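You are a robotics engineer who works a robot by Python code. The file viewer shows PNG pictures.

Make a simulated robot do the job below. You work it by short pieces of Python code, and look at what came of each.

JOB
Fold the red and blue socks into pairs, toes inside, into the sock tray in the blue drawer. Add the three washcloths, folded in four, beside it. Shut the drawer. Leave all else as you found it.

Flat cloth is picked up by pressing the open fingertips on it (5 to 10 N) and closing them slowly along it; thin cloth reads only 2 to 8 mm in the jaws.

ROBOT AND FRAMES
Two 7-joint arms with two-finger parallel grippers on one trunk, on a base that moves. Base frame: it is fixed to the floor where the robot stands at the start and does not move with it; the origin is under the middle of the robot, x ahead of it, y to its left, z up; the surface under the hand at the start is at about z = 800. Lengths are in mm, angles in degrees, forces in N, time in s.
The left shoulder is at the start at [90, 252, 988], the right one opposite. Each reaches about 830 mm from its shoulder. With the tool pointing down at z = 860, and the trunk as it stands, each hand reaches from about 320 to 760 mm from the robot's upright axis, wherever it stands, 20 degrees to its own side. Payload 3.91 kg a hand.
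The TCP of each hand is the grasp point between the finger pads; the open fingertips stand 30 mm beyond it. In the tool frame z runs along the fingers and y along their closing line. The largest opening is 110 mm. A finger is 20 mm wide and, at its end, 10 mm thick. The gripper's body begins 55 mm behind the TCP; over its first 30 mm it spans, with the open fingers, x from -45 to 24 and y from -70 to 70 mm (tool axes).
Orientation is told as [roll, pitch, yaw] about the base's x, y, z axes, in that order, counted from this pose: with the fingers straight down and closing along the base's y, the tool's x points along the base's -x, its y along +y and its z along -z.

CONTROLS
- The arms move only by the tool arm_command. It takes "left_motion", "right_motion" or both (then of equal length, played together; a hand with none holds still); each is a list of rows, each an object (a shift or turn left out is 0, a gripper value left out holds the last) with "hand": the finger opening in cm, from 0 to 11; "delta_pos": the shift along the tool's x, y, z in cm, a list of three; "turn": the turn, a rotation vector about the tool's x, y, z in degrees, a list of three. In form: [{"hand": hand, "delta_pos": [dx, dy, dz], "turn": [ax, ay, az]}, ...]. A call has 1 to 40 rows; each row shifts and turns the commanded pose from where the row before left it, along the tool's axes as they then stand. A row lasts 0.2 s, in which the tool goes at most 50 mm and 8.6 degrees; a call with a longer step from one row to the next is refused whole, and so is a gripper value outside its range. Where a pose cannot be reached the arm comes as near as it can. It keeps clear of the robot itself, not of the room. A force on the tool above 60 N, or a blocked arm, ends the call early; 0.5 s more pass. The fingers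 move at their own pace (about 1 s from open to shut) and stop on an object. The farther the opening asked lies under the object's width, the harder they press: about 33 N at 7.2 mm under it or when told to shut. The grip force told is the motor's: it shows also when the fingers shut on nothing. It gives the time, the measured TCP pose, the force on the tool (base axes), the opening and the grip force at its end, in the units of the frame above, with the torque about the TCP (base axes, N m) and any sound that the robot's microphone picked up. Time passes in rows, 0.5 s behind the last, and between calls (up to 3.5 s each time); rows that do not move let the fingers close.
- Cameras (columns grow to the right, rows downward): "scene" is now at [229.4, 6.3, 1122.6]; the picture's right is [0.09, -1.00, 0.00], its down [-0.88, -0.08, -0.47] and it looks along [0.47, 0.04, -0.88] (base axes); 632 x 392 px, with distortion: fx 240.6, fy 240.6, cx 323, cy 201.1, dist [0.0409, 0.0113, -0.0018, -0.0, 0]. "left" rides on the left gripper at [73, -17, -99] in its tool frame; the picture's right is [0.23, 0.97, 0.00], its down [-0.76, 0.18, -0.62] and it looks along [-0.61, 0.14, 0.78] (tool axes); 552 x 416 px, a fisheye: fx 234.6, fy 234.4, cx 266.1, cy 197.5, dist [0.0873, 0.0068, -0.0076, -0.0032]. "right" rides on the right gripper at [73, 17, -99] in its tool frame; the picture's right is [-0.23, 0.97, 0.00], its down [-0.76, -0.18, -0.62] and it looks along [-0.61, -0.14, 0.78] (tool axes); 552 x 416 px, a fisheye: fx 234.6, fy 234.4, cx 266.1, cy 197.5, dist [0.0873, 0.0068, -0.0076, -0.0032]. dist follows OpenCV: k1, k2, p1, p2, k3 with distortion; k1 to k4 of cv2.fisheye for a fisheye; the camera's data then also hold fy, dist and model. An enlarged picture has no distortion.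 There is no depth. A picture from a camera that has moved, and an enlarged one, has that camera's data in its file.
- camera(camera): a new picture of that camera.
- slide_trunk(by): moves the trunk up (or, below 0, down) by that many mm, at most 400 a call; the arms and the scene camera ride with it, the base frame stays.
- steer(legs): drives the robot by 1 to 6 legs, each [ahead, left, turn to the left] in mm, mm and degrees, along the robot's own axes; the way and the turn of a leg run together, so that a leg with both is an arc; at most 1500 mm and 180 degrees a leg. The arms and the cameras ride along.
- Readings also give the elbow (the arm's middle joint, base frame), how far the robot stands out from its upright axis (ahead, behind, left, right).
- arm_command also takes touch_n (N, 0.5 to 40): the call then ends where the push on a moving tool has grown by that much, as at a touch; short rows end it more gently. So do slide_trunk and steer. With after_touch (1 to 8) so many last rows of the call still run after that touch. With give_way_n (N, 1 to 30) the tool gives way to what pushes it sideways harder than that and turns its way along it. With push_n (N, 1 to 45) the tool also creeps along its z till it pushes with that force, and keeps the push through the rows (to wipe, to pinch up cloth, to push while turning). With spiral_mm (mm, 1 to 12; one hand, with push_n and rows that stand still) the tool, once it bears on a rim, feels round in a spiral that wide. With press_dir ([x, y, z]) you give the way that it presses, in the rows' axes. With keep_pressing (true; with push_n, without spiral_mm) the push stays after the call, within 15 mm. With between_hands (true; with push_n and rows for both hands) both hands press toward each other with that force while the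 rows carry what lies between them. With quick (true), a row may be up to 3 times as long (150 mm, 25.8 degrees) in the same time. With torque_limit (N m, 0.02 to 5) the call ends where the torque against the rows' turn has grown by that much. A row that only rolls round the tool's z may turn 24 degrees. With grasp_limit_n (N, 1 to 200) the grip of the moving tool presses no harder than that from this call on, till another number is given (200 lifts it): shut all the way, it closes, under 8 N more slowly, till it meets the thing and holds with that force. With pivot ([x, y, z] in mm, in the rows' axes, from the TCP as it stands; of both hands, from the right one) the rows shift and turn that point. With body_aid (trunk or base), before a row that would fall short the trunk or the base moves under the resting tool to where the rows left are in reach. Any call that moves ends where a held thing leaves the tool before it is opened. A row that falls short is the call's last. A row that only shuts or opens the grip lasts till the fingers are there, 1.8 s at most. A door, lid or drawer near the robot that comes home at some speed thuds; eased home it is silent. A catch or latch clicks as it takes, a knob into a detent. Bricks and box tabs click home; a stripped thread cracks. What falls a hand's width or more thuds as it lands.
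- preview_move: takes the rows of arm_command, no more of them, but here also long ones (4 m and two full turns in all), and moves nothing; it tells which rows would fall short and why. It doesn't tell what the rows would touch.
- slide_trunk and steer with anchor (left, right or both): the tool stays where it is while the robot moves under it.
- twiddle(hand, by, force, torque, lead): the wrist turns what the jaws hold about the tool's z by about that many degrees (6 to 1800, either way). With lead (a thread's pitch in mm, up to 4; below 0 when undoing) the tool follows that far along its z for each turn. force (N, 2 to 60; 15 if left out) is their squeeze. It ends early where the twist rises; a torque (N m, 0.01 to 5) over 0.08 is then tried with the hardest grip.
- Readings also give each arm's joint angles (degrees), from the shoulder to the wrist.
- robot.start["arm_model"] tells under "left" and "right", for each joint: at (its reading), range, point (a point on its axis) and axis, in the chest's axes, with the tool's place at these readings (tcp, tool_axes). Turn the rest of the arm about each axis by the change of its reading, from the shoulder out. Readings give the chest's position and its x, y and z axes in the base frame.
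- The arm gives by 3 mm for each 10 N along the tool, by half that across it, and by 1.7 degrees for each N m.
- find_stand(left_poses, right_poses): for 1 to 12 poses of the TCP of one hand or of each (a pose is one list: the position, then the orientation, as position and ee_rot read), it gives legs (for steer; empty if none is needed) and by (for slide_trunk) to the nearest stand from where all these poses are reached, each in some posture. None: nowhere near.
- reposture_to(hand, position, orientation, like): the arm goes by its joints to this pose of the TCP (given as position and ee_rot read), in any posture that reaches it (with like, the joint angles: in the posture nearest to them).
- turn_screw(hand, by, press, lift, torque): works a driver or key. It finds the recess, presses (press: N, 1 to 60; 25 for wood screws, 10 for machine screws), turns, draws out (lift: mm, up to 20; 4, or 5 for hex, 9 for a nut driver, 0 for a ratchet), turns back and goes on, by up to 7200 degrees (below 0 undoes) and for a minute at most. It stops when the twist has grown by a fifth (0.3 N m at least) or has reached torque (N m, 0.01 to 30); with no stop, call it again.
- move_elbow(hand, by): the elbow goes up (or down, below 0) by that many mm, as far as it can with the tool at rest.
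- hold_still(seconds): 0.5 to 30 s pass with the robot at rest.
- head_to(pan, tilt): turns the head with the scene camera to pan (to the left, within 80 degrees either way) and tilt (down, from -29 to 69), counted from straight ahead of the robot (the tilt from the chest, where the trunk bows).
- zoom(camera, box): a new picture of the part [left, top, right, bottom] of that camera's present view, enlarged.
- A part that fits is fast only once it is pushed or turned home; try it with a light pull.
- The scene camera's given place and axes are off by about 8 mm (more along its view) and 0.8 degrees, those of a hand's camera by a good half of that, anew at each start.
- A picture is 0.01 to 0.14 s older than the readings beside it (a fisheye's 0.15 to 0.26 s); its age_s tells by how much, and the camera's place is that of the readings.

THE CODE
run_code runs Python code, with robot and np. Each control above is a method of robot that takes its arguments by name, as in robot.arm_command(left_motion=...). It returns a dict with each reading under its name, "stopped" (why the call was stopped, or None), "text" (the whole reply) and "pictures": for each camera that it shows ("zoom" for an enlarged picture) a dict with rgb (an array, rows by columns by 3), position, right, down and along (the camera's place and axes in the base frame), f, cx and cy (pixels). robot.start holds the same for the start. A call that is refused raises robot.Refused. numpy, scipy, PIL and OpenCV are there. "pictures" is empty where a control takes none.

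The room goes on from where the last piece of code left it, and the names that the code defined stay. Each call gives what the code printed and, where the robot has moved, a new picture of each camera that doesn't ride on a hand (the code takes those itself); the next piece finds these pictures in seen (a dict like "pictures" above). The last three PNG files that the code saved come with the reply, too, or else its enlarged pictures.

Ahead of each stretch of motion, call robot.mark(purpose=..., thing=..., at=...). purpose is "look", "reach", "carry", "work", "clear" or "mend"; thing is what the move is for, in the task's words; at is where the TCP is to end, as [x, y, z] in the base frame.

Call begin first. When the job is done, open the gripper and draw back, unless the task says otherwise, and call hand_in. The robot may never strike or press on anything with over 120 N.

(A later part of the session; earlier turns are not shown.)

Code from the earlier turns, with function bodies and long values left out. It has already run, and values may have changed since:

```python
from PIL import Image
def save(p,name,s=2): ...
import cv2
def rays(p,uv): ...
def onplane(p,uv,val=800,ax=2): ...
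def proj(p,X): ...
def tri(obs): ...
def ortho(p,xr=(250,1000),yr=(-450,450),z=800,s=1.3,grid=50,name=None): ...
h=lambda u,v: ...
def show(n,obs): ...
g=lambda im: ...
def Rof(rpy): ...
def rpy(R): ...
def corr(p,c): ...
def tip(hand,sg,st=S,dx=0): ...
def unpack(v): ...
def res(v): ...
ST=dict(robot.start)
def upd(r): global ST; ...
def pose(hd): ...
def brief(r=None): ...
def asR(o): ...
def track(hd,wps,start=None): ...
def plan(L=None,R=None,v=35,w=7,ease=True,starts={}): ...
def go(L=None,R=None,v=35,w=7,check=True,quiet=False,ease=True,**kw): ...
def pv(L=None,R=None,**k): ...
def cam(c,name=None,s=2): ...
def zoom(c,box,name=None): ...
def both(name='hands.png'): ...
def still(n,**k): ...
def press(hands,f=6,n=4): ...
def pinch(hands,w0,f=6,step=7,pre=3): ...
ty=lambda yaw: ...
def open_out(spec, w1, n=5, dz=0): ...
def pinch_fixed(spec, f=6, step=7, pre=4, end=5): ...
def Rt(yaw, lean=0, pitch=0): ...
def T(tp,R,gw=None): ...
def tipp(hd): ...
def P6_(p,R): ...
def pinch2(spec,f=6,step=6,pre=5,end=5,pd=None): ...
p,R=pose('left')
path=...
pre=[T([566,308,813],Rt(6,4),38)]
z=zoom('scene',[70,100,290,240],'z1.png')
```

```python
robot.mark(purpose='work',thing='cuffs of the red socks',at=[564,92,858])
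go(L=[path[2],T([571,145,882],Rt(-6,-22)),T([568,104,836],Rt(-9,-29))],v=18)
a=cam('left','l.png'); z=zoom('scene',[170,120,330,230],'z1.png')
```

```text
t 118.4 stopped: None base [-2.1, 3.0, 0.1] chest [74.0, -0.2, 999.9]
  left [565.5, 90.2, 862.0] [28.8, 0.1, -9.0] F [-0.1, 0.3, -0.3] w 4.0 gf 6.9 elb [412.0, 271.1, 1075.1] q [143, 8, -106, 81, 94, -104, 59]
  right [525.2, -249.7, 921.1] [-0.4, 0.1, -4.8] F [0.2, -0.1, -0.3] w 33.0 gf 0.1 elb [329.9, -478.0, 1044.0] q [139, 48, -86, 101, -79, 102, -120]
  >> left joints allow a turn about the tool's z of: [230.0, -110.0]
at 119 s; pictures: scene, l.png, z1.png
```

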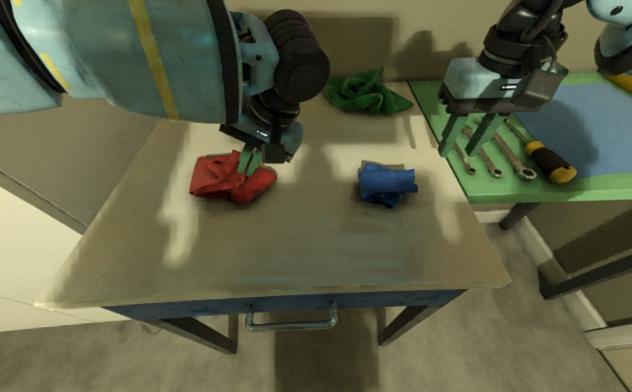

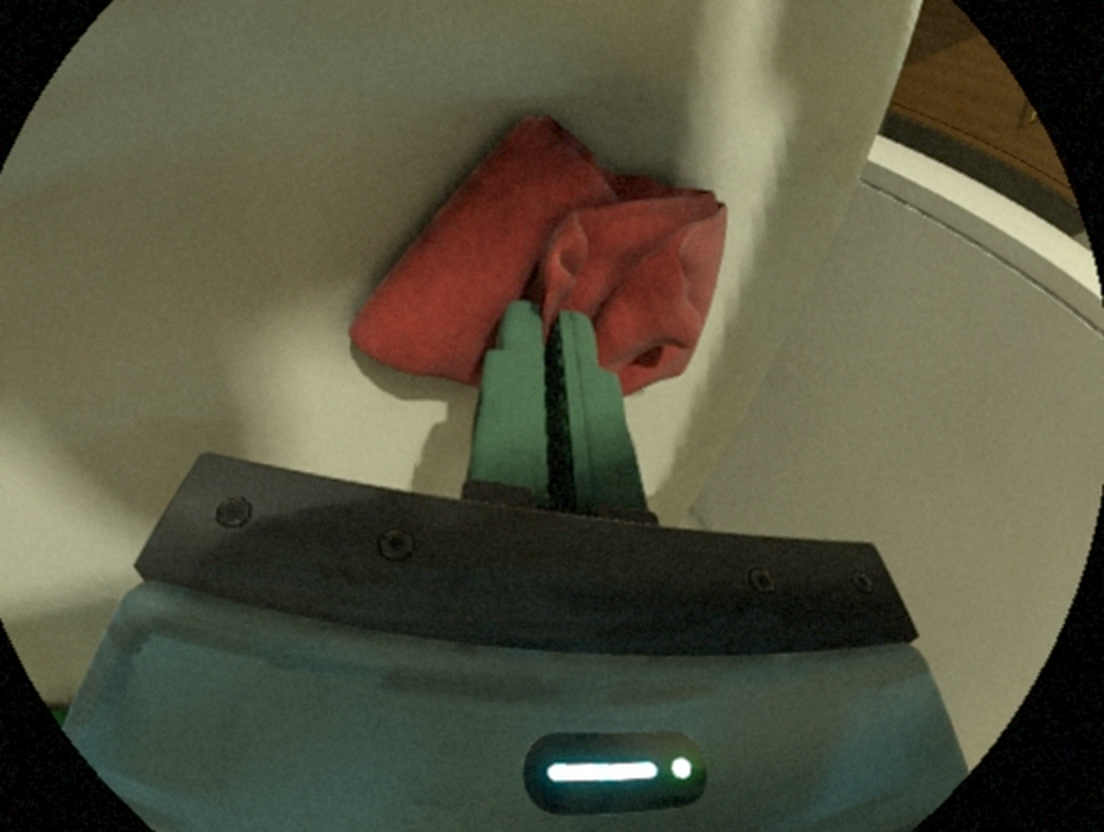

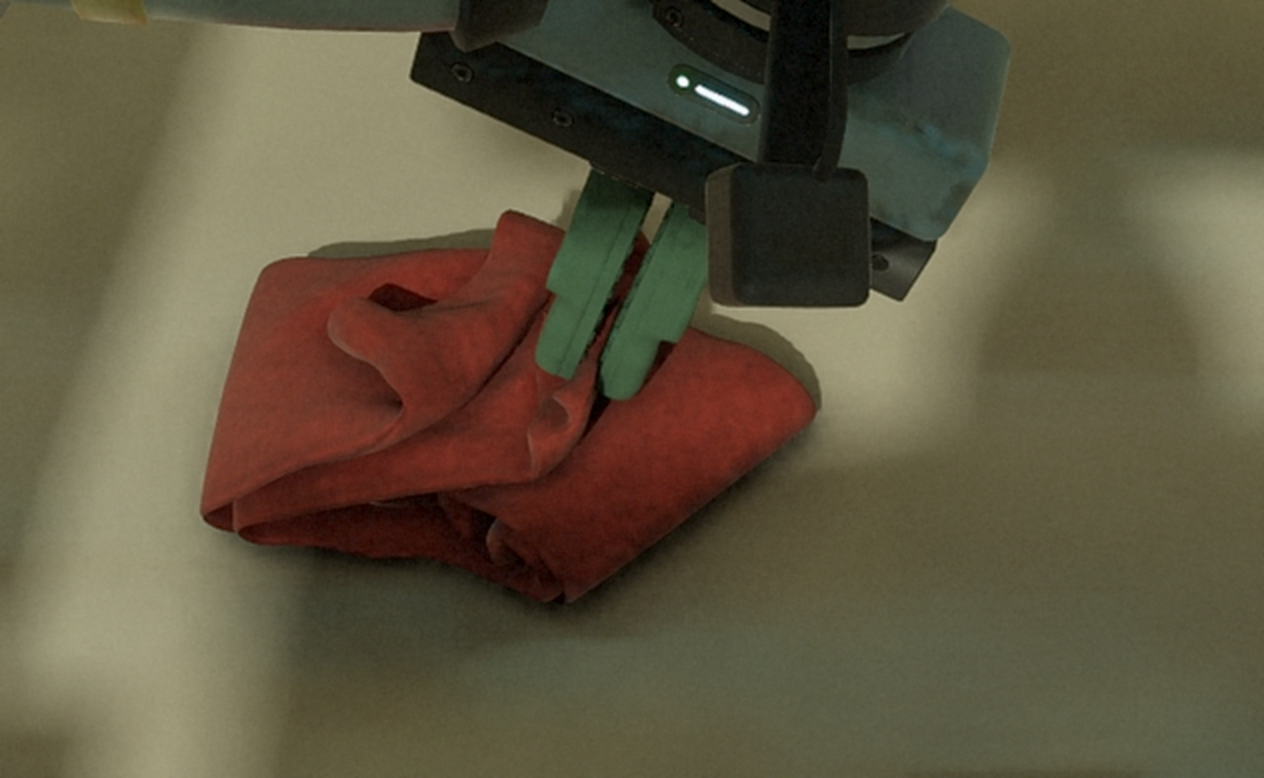

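```python
go(L=[T([563,86,824],Rt(-12,-29))],v=8,quiet=True)
robot.mark(purpose='clear',thing='red sock pair',at=[575,60,925])
upd(robot.arm_command(left_motion=[{'hand':1.4,'delta_pos':[0,-.4,-.3]},{'hand':2.2,'delta_pos':[0,-.5,-.4]},{'hand':2.2}]))
p,R=pose('left')
go(L=[(p-30*R[:,2],R,22),([580,75,925],Rt(-8,-10),30)],v=20)
a=cam('left','l.png'); z=zoom('scene',[170,120,330,230],'z1.png')
```

```text
t 122.9 stopped: None base [-2.1, 3.0, 0.1] chest [74.2, 0.1, 999.3]
  left [580.1, 75.6, 925.5] [10.2, -0.2, -8.1] F [-0.1, -0.3, -0.7] w 29.9 gf 0.0 elb [402.0, 298.0, 1099.9] q [147, 13, -100, 76, 104, -98, 52]
  right [525.2, -249.8, 921.1] [-0.3, 0.1, -4.8] F [0.1, -0.2, -0.4] w 33.0 gf 0.0 elb [329.9, -478.1, 1042.9] q [139, 48, -86, 101, -79, 102, -120]
  >> left joints allow a turn about the tool's z of: [220.0, -120.0]
at 123 s; pictures: scene, l.png, z1.png
```

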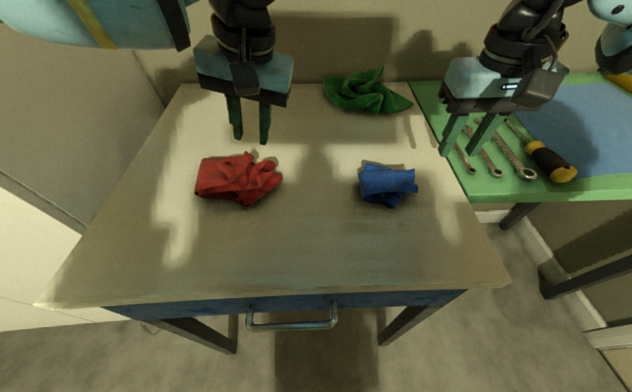

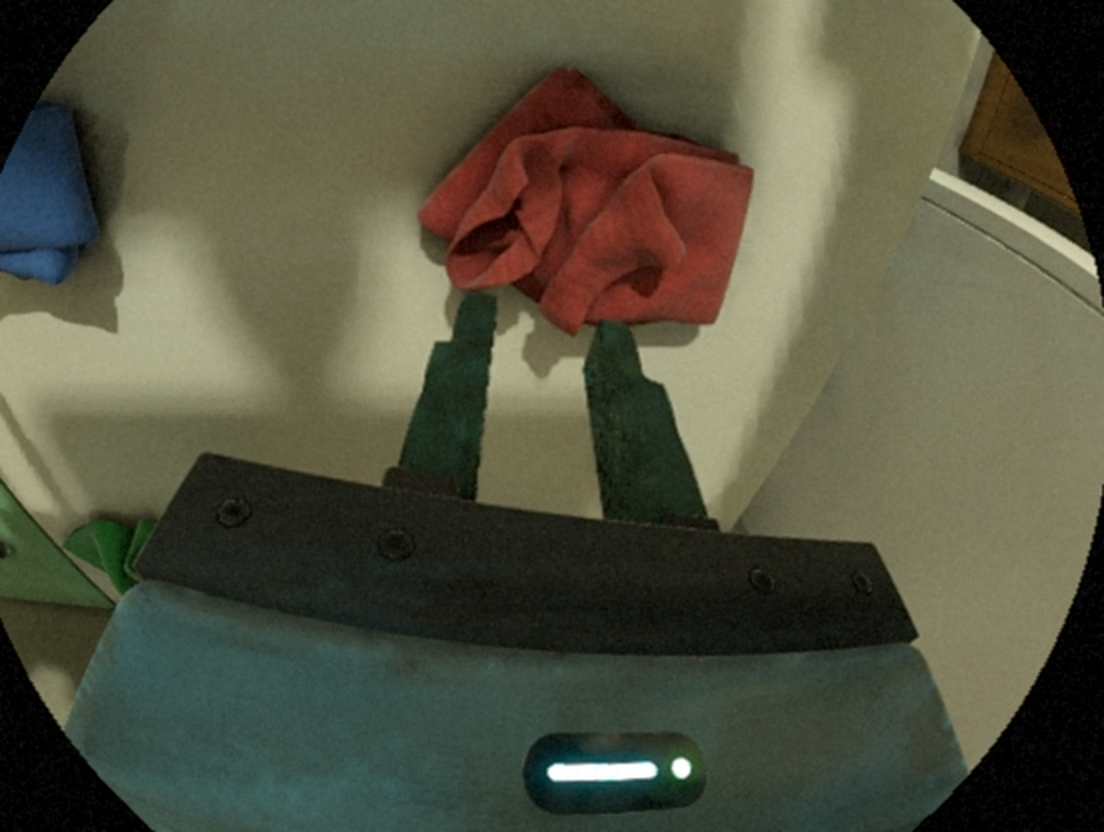

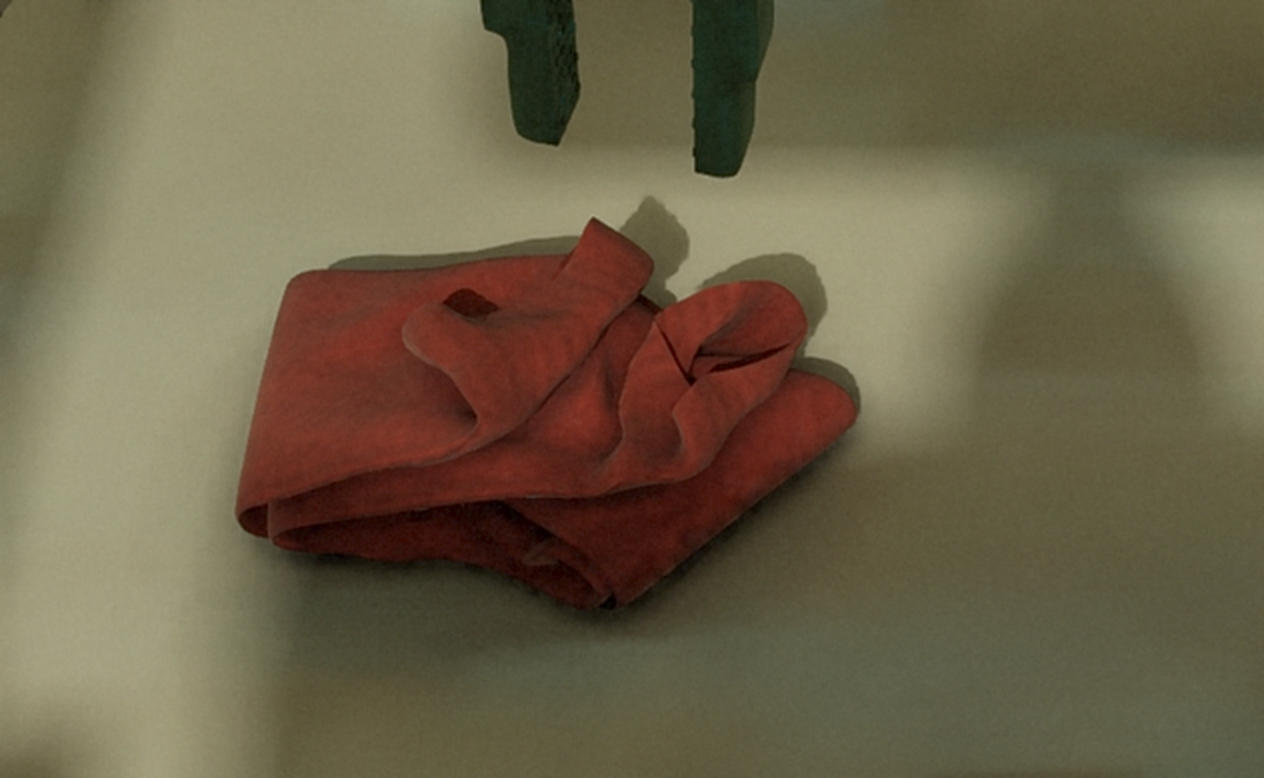

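```python
for n,u,v in [('cuff tip',(403,330),(684,250)),('near',(480,442),(652,170)),('far corner',(593,217),(576,335)),('inner cuff end',(806,325),(447,262)),('fold near',(237,515),(753,168)),('fold far',(290,275),(716,322)),('toefold near',(610,605),(570,68)),('toefold far',(858,410),(419,215))]:
    show(n,[(z,h(*u)),(a,h(*v))])
zl=zoom('left',[230,40,400,190],'z2.png')
```

```text
cuff tip [574.3 152.4 842.9] [5.  2.7]
near [543.8 133.2 832.4] [8.5 4.9]
far corner [621.8 111.5 836.6] [4.8 2.7]
inner cuff end [593.6  53.7 817.1] [3.2 2. ]
fold near [540.8 197.7 813.1] [4.7 2.3]
fold far [626.4 200.7 818.2] [3.8 1.7]
toefold near [509.3 102.7 805.3] [6.2 3.6]
toefold far [577.5  41.4 798.6] [3.4 2.1]
at 123 s; pictures: z2.png
```

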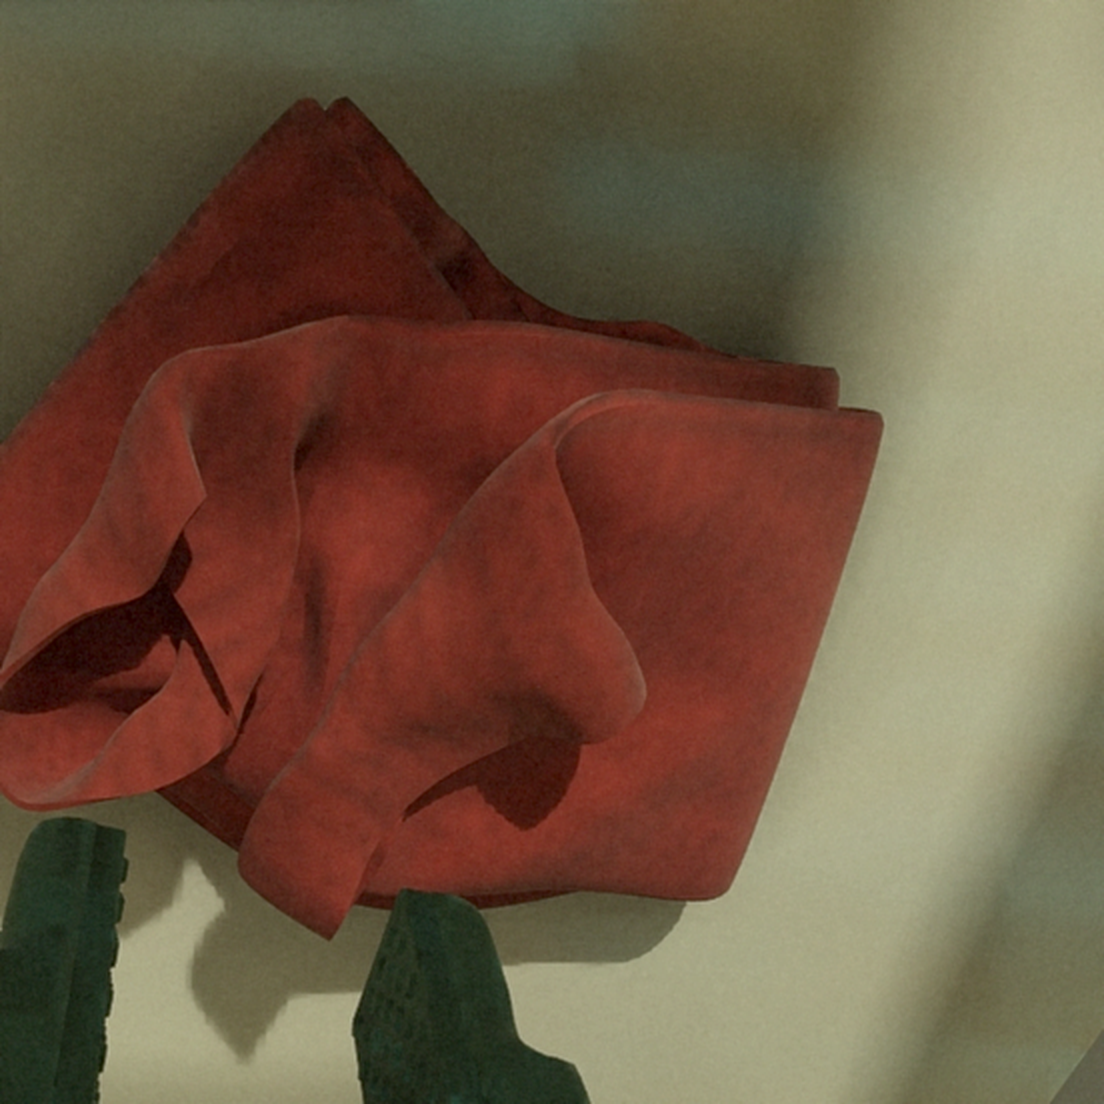

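```python
robot.mark(purpose='work',thing='outer cuff of the red sock pair',at=[578,75,864])
go(L=[T([577,160,880],Rt(-10,0),8),T([575,182,846],Rt(-12,4),8),T([575,172,829],Rt(-13,4),8)],v=[30,20,12],quiet=True)
go(L=[T([576,148,830],Rt(-14,4)),T([576,115,835],Rt(-15,4)),T([574,78,835],Rt(-15,4)),T([572,60,865],Rt(-12,2)),T([575,70,900],Rt(-8,0),30)],v=[10,10,10,15,25])
a=cam('left','l.png'); z=zoom('scene',[170,120,330,230],'z1.png')
```

```text
t 128.3 stopped: None base [-2.1, 3.0, 0.1] chest [74.3, -0.2, 1000.0]
  left [575.0, 69.9, 930.0] [0.2, 0.1, -8.1] F [0.0, -0.4, -0.6] w 29.7 gf 0.1 elb [399.0, 321.8, 1095.0] q [146, 17, -97, 78, 108, -93, 52]
  right [525.3, -249.8, 921.1] [-0.4, 0.1, -4.8] F [0.2, -0.1, -0.5] w 33.0 gf 0.1 elb [330.1, -477.9, 1044.1] q [139, 48, -86, 101, -79, 102, -120]
  >> left joints allow a turn about the tool's z of: [220.0, -130.0]
at 128 s; pictures: scene, l.png, z1.png
```

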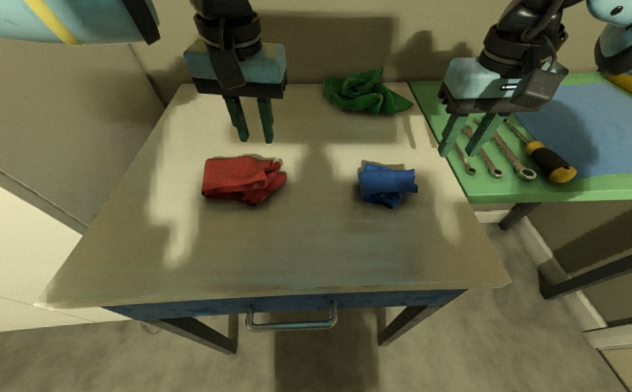

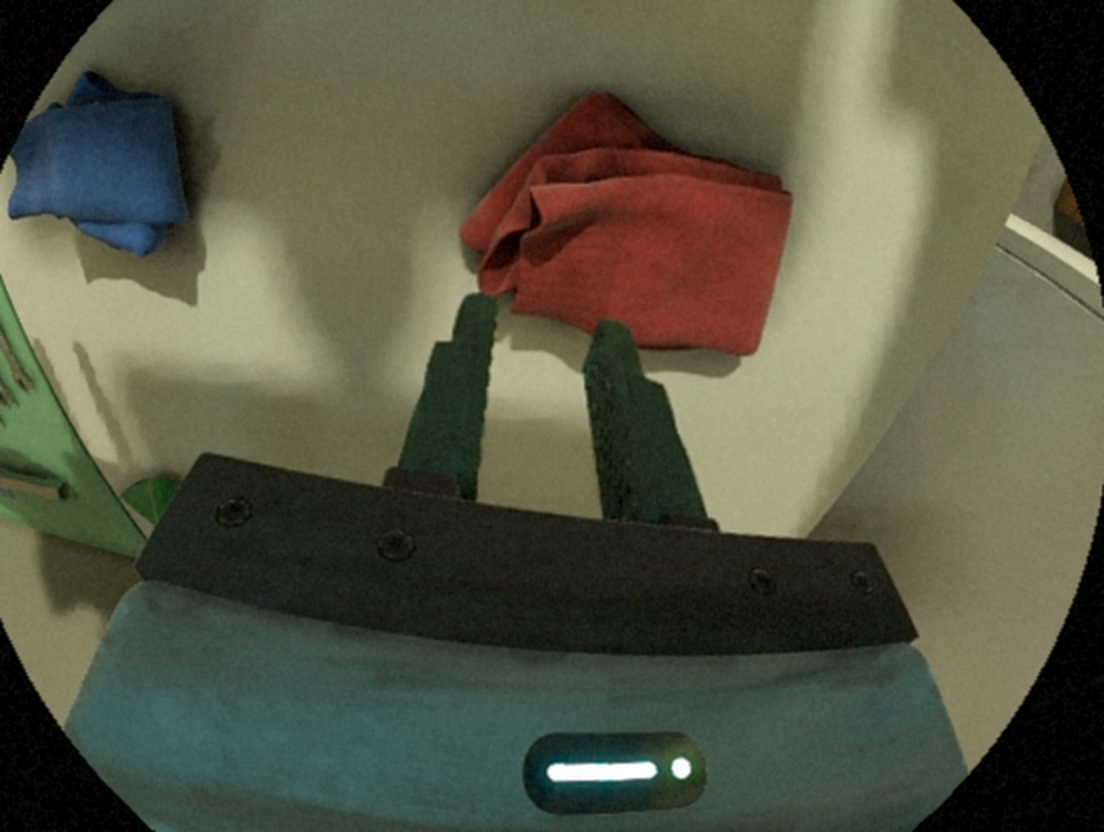

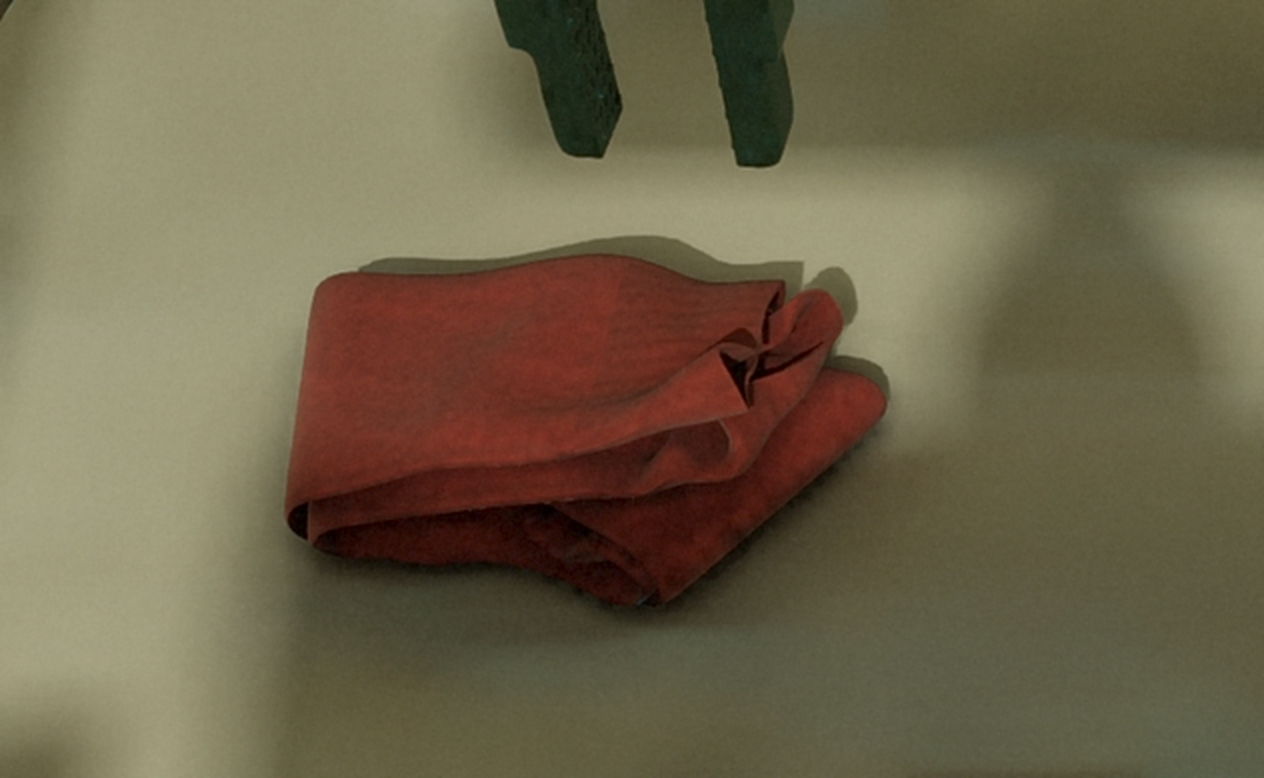

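```python
zh0=zoom('scene',[225,275,365,360],'z0.png')
zb=zoom('scene',[180,130,440,230]); ortho(zb,xr=(440,680),yr=(-240,240),z=812,s=2.4,grid=20,name='o1.png')
robot.mark(purpose='reach',thing='blue drawer',at=[325,-250,921])
upd(robot.steer(legs=[[-200,0,0]])); brief()
Pd=cam('scene')
u,v=proj(Pd,[325,28,740])[0]
zh1=zoom('scene',[u-70,v-45,u+70,v+42],'z1.png')
```

```text
t 130.3 stopped: None base [-197.8, -0.1, -0.1] chest [-126.5, 0.1, 1000.1]
  left [374.6, 70.0, 930.1] [0.2, 0.0, -8.2] F [0.2, -0.2, -0.6] w 29.7 gf 0.1 elb [199.1, 322.1, 1094.9] q [146, 17, -97, 78, 108, -93, 52]
  right [324.8, -249.8, 921.5] [-0.4, 0.1, -4.8] F [0.1, -0.2, -0.3] w 33.0 gf 0.0 elb [130.0, -478.0, 1043.9] q [139, 48, -86, 101, -79, 102, -120]
at 130 s; pictures: scene, z0.png, o1.png, z1.png
```

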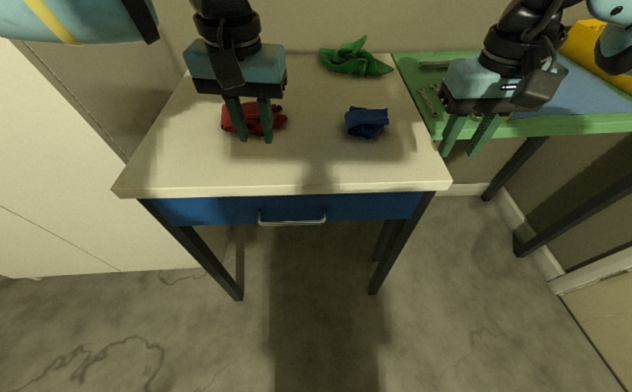

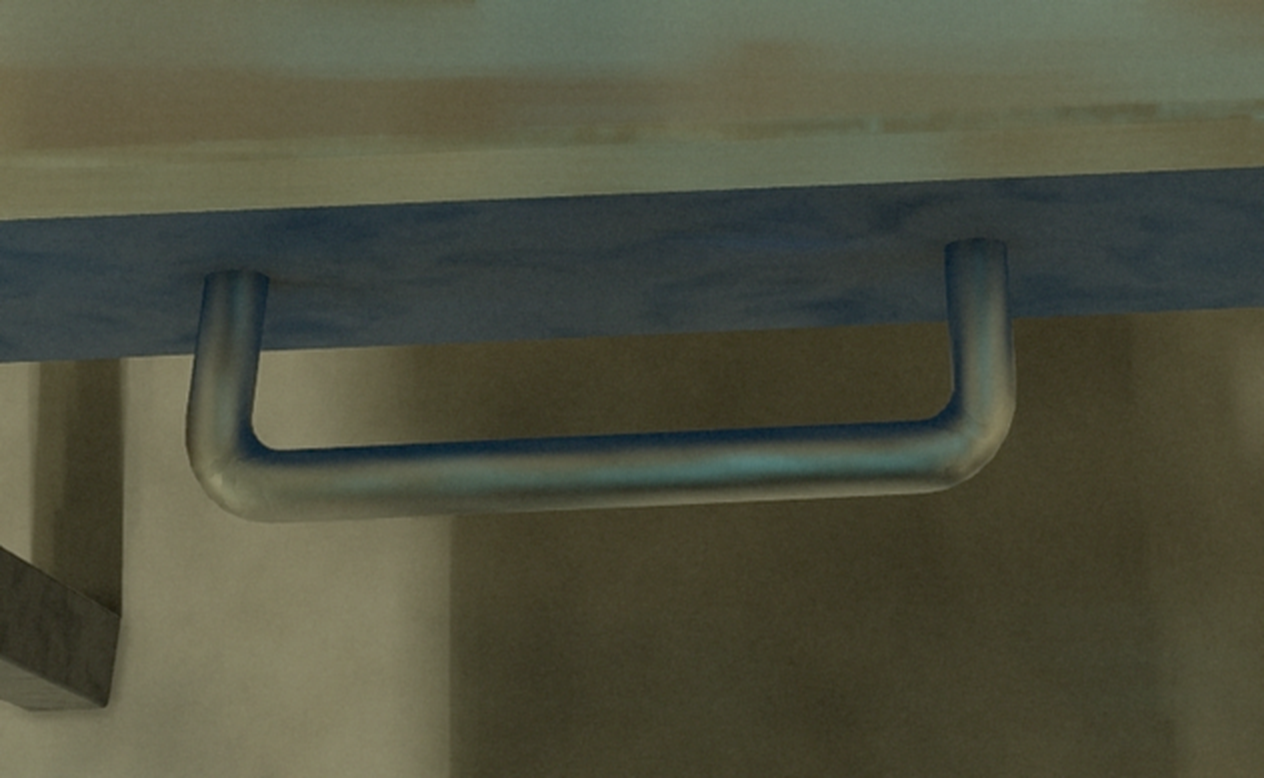

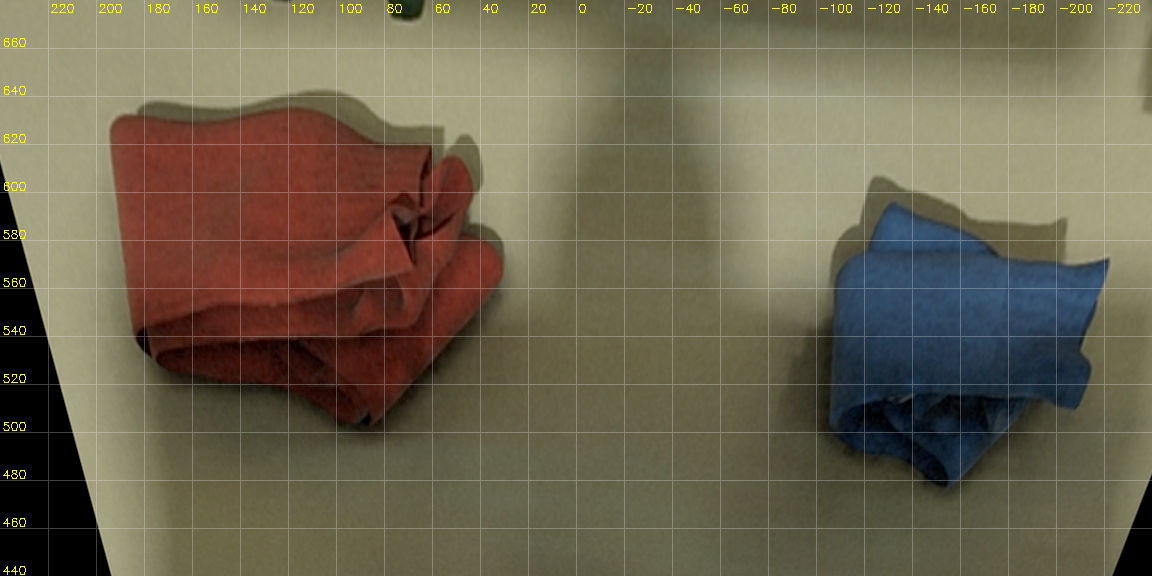

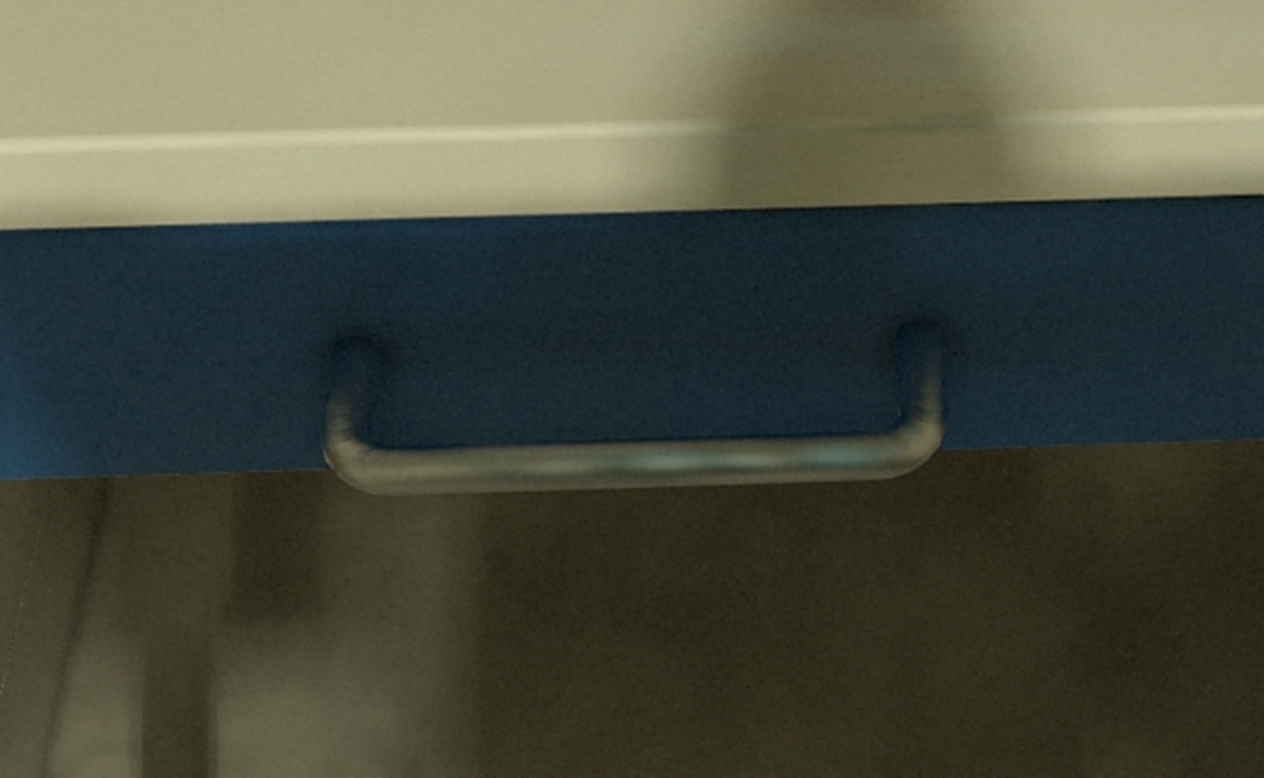

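```python
a1=show('bar L corner',[(zh0,h(222,484)),(zh1,h(347,470))])
a2=show('bar R corner',[(zh0,h(982,456)),(zh1,h(922,453))])
show('post L base',[(zh0,h(237,277)),(zh1,h(354,350))])
show('post R base',[(zh0,h(975,246)),(zh1,h(920,332))])
def lineplane(p,u1,u2):
    d=rays(p,[h(*u1),h(*u2)]); n=np.cross(d[0],d[1]); return n/np.linalg.norm(n),np.array(p['position'])
def line2(A,B,ys):
    out=[]
    for y in ys:
        M=np.array([A[0],B[0],[0,1,0]]); out.append(np.linalg.solve(M,[A[0]@A[1],B[0]@B[1],y]))
    return np.array(out)
print('bar',line2(lineplane(zh0,(300,485),(900,458)),lineplane(zh1,(400,471),(870,457)),[80,28,-25]))
print('front bottom',line2(lineplane(zh0,(0,362),(1264,307)),lineplane(zh1,(0,480),(1264,440)),[120,28,-60]))
print('top lower edge',line2(lineplane(zh0,(0,220),(1264,167)),lineplane(zh1,(0,230),(1264,196)),[120,28,-60]))
print('top edge',line2(lineplane(zh0,(0,165),(1264,112)),lineplane(zh1,(0,148),(1264,112)),[120,28,-60]))
print(onplane(Pd,[(144,199),(424,193),(176,225),(410,218)],372,0))
print('legs',onplane(Pd,[(238,300),(373,294)],0))
a,b=both()
```

```text
bar L corner [330.1  99.3 713.6] [1.  0.8]
bar R corner [323.2 -38.  715.2] [0.4 0.2]
post L base [365.8 100.2 713.6] [1.3 1.1]
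post R base [359.8 -40.7 714.5] [0.2 0.1]
bar [[328.5  80.  713.6]
 [326.5  28.  713.4]
 [324.4 -25.  713.1]]
front bottom [[366.5 120.  659.7]
 [362.8  28.  659.6]
 [359.3 -60.  659.5]]
top lower edge [[361.6 120.  770.3]
 [358.1  28.  769.9]
 [354.7 -60.  769.5]]
top edge [[361.4 120.  798.5]
 [357.8  28.  798.6]
 [354.4 -60.  798.7]]
[[ 372.   316.5  765.7]
 [ 372.  -270.7  731.2]
 [ 372.   301.7  667.4]
 [ 372.  -268.6  630.2]]
legs [[ 396.   340.2    0. ]
 [ 371.1 -279.     0. ]]
at 130 s; pictures: hands.png
```

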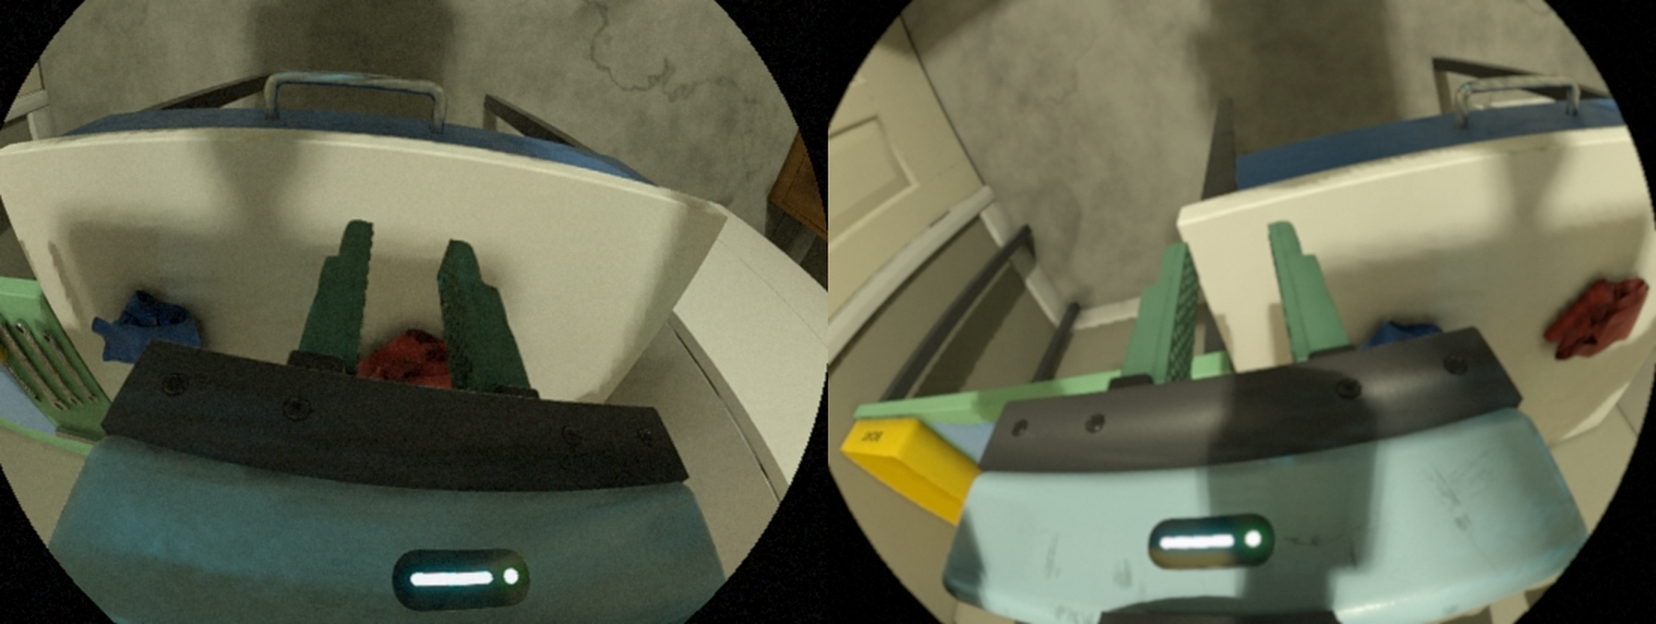

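```python
YD=-2.3; ud=np.array([np.cos(np.radians(YD)),np.sin(np.radians(YD)),0]); vd=np.array([-ud[1],ud[0],0])
BAR=np.array([326.5,30,713.5])
RH=Rt(YD-90,-45)
zt_=RH[:,2]; print(zt_)
G=BAR-15*zt_   # TCP with the bar 15 mm from the fingertips
app=[([300,45,880],Rt(-45,-18),32),(G-65*zt_,RH,32),(G-25*zt_,RH,32)]
pv(L=app+[(G,RH)])
for d in (100,150,200,250):
    print(d,end=' '); pv(L=app+[(G,RH),(G-d*ud,RH)])
```

```text
[ 0.7 -0.  -0.7]
17 rows: every row is in reach
100 20 rows: every row is in reach
150 29 rows: every row is in reach
200 34 rows: every row is in reach
250 38 rows: left hand would fall short: row 37, 38 (row 37: joint 4 at its end (1 is at the shoulder); short by 8.0 mm and 0.0 degrees; the last pose is in reach with the trunk moved by 50.0 mm; with body_aid the robot looks for a place from which the rows are in reach)
at 130 s; pictures: scene
```

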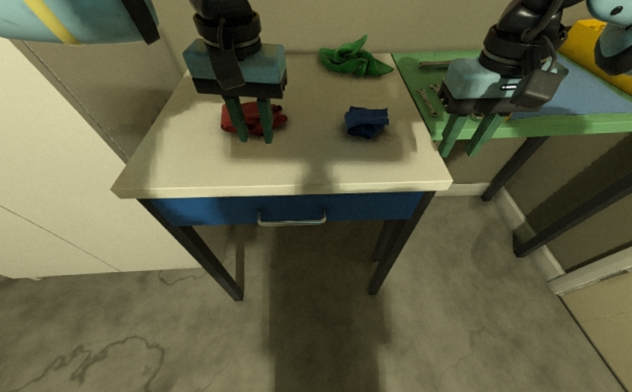

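```python
robot.mark(purpose='reach',thing='blue drawer handle',at=list(G))
go(L=[([295,48,880],Rt(-42,-18),32),(G-70*zt_,RH,32),(G-35*zt_,RH,32)],v=[35,35,20],w=8)
a=cam('left')
im=g(a['rgb']).resize((1104,832),Image.LANCZOS); im=np.array(im)
for X in [BAR+vd*t for t in (-60,-30,0,30,60)]:
    u,v=proj(a,X)[0]*2+.5; cv2.circle(im,(int(u),int(v)),4,(255,0,0),-1)
Image.fromarray(im).save('l.png')
zoom('scene',[200,150,400,290],'z1.png');
```

```text
t 133.7 stopped: None base [-198.2, -0.1, -0.1] chest [-126.0, -0.0, 998.1]
  left [290.4, 31.8, 747.9] [44.9, -0.2, -92.2] F [-0.1, -0.6, -0.5] w 32.8 gf 0.0 elb [215.0, 284.8, 1056.8] q [142, 10, -124, 123, 42, -77, 36]
  right [324.7, -249.7, 921.3] [-0.4, 0.1, -4.8] F [0.1, -0.1, -0.7] w 33.0 gf 0.0 elb [130.0, -477.9, 1042.0] q [139, 48, -85, 101, -79, 102, -120]
  >> left joints allow a turn about the tool's z of: [100.0, -240.0]
at 134 s; pictures: scene, l.png, z1.png
```

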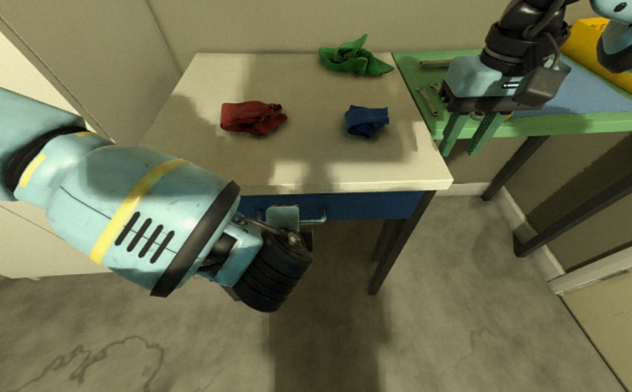

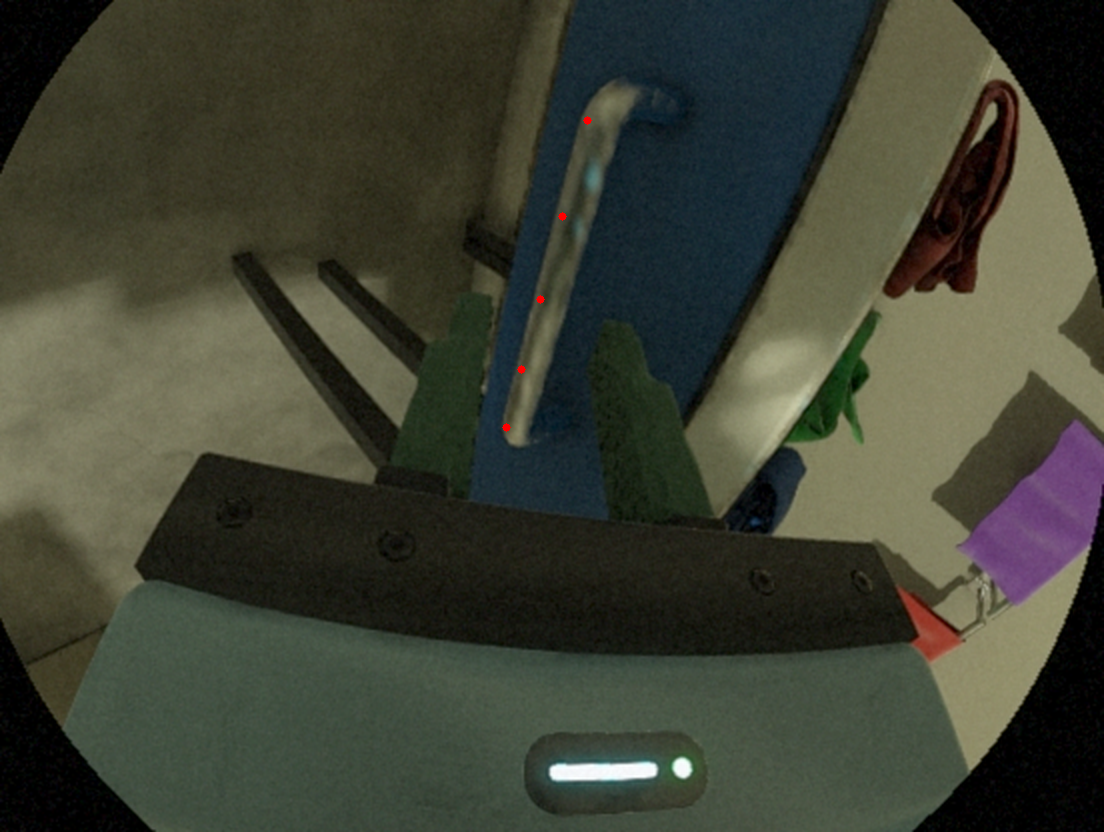

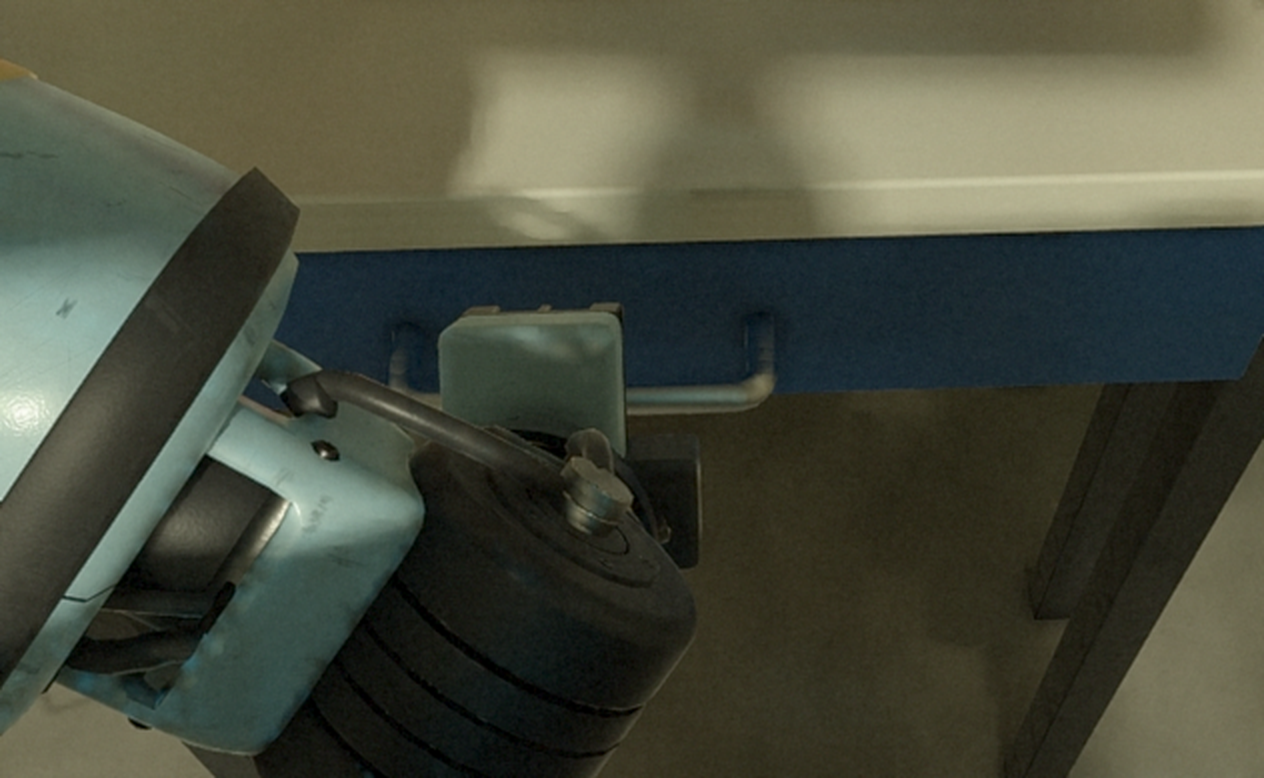

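```python
G2=G+4*RH[:,1]
r=go(L=[(G2,RH,32)],v=12,touch_n=8)
if not r['stopped']:
    upd(robot.arm_command(left_motion=[{'hand':2.0},{'hand':0},{'hand':0},{'hand':0}])); brief()
    HG=pose('left')
    robot.mark(purpose='work',thing='blue drawer',at=list(G2-200*ud))
    if 6<ST['left_grip_width']<16:
        go(L=[(pose('left')[0]-60*ud,)],v=8,give_way_n=8,check=False)
cam('left','l.png');
```

```text
t 135.7 stopped: None base [-198.2, -0.1, -0.1] chest [-125.3, -0.4, 999.6]
  left [319.9, 29.6, 730.1] [45.1, 0.2, -92.2] F [0.9, -1.0, 0.5] w 32.8 gf 0.1 elb [217.1, 279.9, 1049.0] q [140, 9, -126, 117, 41, -73, 34]
  right [325.3, -249.8, 923.3] [-0.3, -0.1, -4.8] F [1.0, 0.1, 0.1] w 33.0 gf 0.1 elb [130.0, -477.8, 1043.0] q [139, 48, -85, 101, -79, 102, -120]
  >> left joints allow a turn about the tool's z of: [230.0, -240.0]
t 137.0 stopped: None base [-198.2, -0.1, -0.1] chest [-126.2, 0.1, 999.8]
  left [318.3, 29.8, 727.0] [45.0, 0.0, -91.9] F [-2.9, 0.3, -0.4] w 11.7 gf 33.0 elb [217.9, 279.9, 1046.2] q [140, 9, -127, 117, 40, -73, 35]
  right [324.6, -249.8, 921.4] [-0.4, 0.1, -4.8] F [0.1, -0.1, -0.6] w 33.0 gf 0.0 elb [130.0, -477.8, 1043.0] q [139, 48, -85, 101, -79, 102, -120]
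  >> left_mean force: [-1.65, -0.02, -0.42]
  >> right_mean force: [0.15, -0.03, -0.65]
  >> left joints allow a turn about the tool's z of: [230.0, -240.0]
t 139.2 stopped: None base [-198.2, -0.1, -0.1] chest [-126.1, -0.3, 999.8]
  left [261.9, 31.9, 726.5] [45.3, -0.1, -91.9] F [3.8, -4.4, -0.7] w 11.7 gf 33.5 elb [220.0, 272.0, 1036.9] q [138, 8, -126, 126, 38, -82, 42]
  right [325.1, -250.2, 920.9] [-0.3, 0.1, -4.8] F [0.1, -0.2, -0.9] w 33.0 gf 0.1 elb [130.0, -477.8, 1043.0] q [139, 48, -85, 101, -79, 102, -120]
  >> left joints allow a turn about the tool's z of: [80.0, -240.0]
at 139 s; pictures: scene, l.png
```

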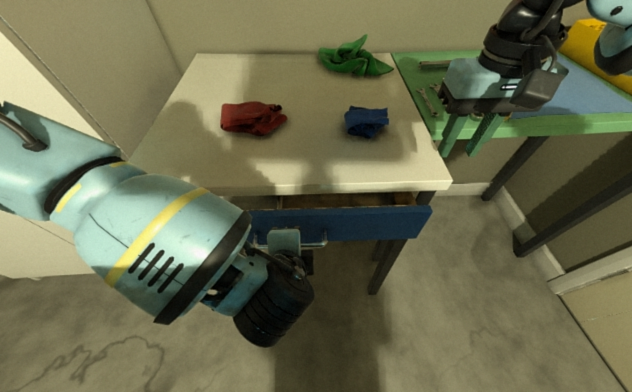

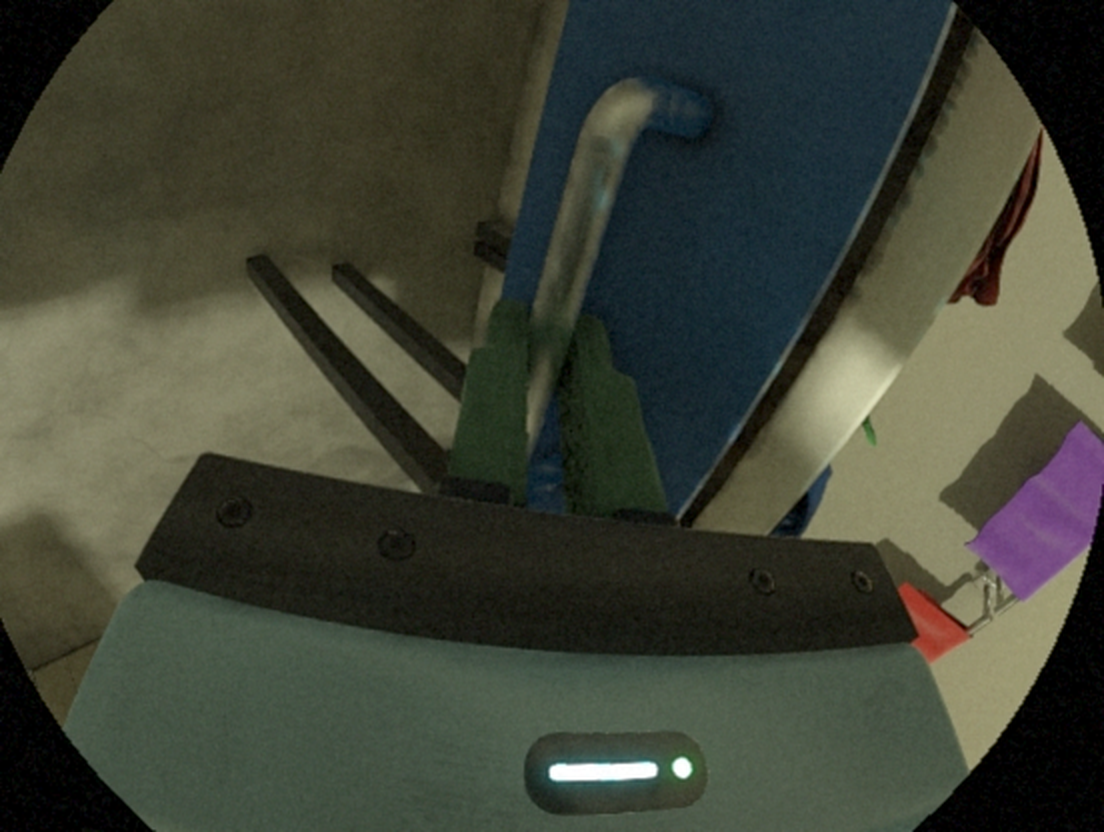

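```python
p,R=pose('left')
go(L=[(p-160*ud+[0,-2,0],)],v=16,give_way_n=8)
Pd=cam('scene','s.png')
```

```text
t 141.8 stopped: None base [-198.2, -0.0, -0.1] chest [-126.2, -0.0, 999.8]
  left [103.6, 37.3, 725.4] [45.2, 0.1, -91.8] F [2.9, -0.9, -1.3] w 11.7 gf 32.7 elb [216.8, 188.9, 968.0] q [126, -7, -123, 143, 42, -112, 62]
  right [325.1, -249.8, 921.0] [-0.4, 0.1, -4.8] F [0.0, -0.2, -0.8] w 33.0 gf 0.0 elb [130.0, -477.8, 1043.0] q [139, 48, -85, 101, -79, 102, -120]
  >> left hand out of reach, approached as far as the arm can: row 11 (row 11: joint 4 at its end (1 is at the shoulder); short by 1.0 mm and 0.0 degrees)
  >> left joints allow a turn about the tool's z of: [30.0, -110.0]
at 142 s; pictures: scene, s.png
```

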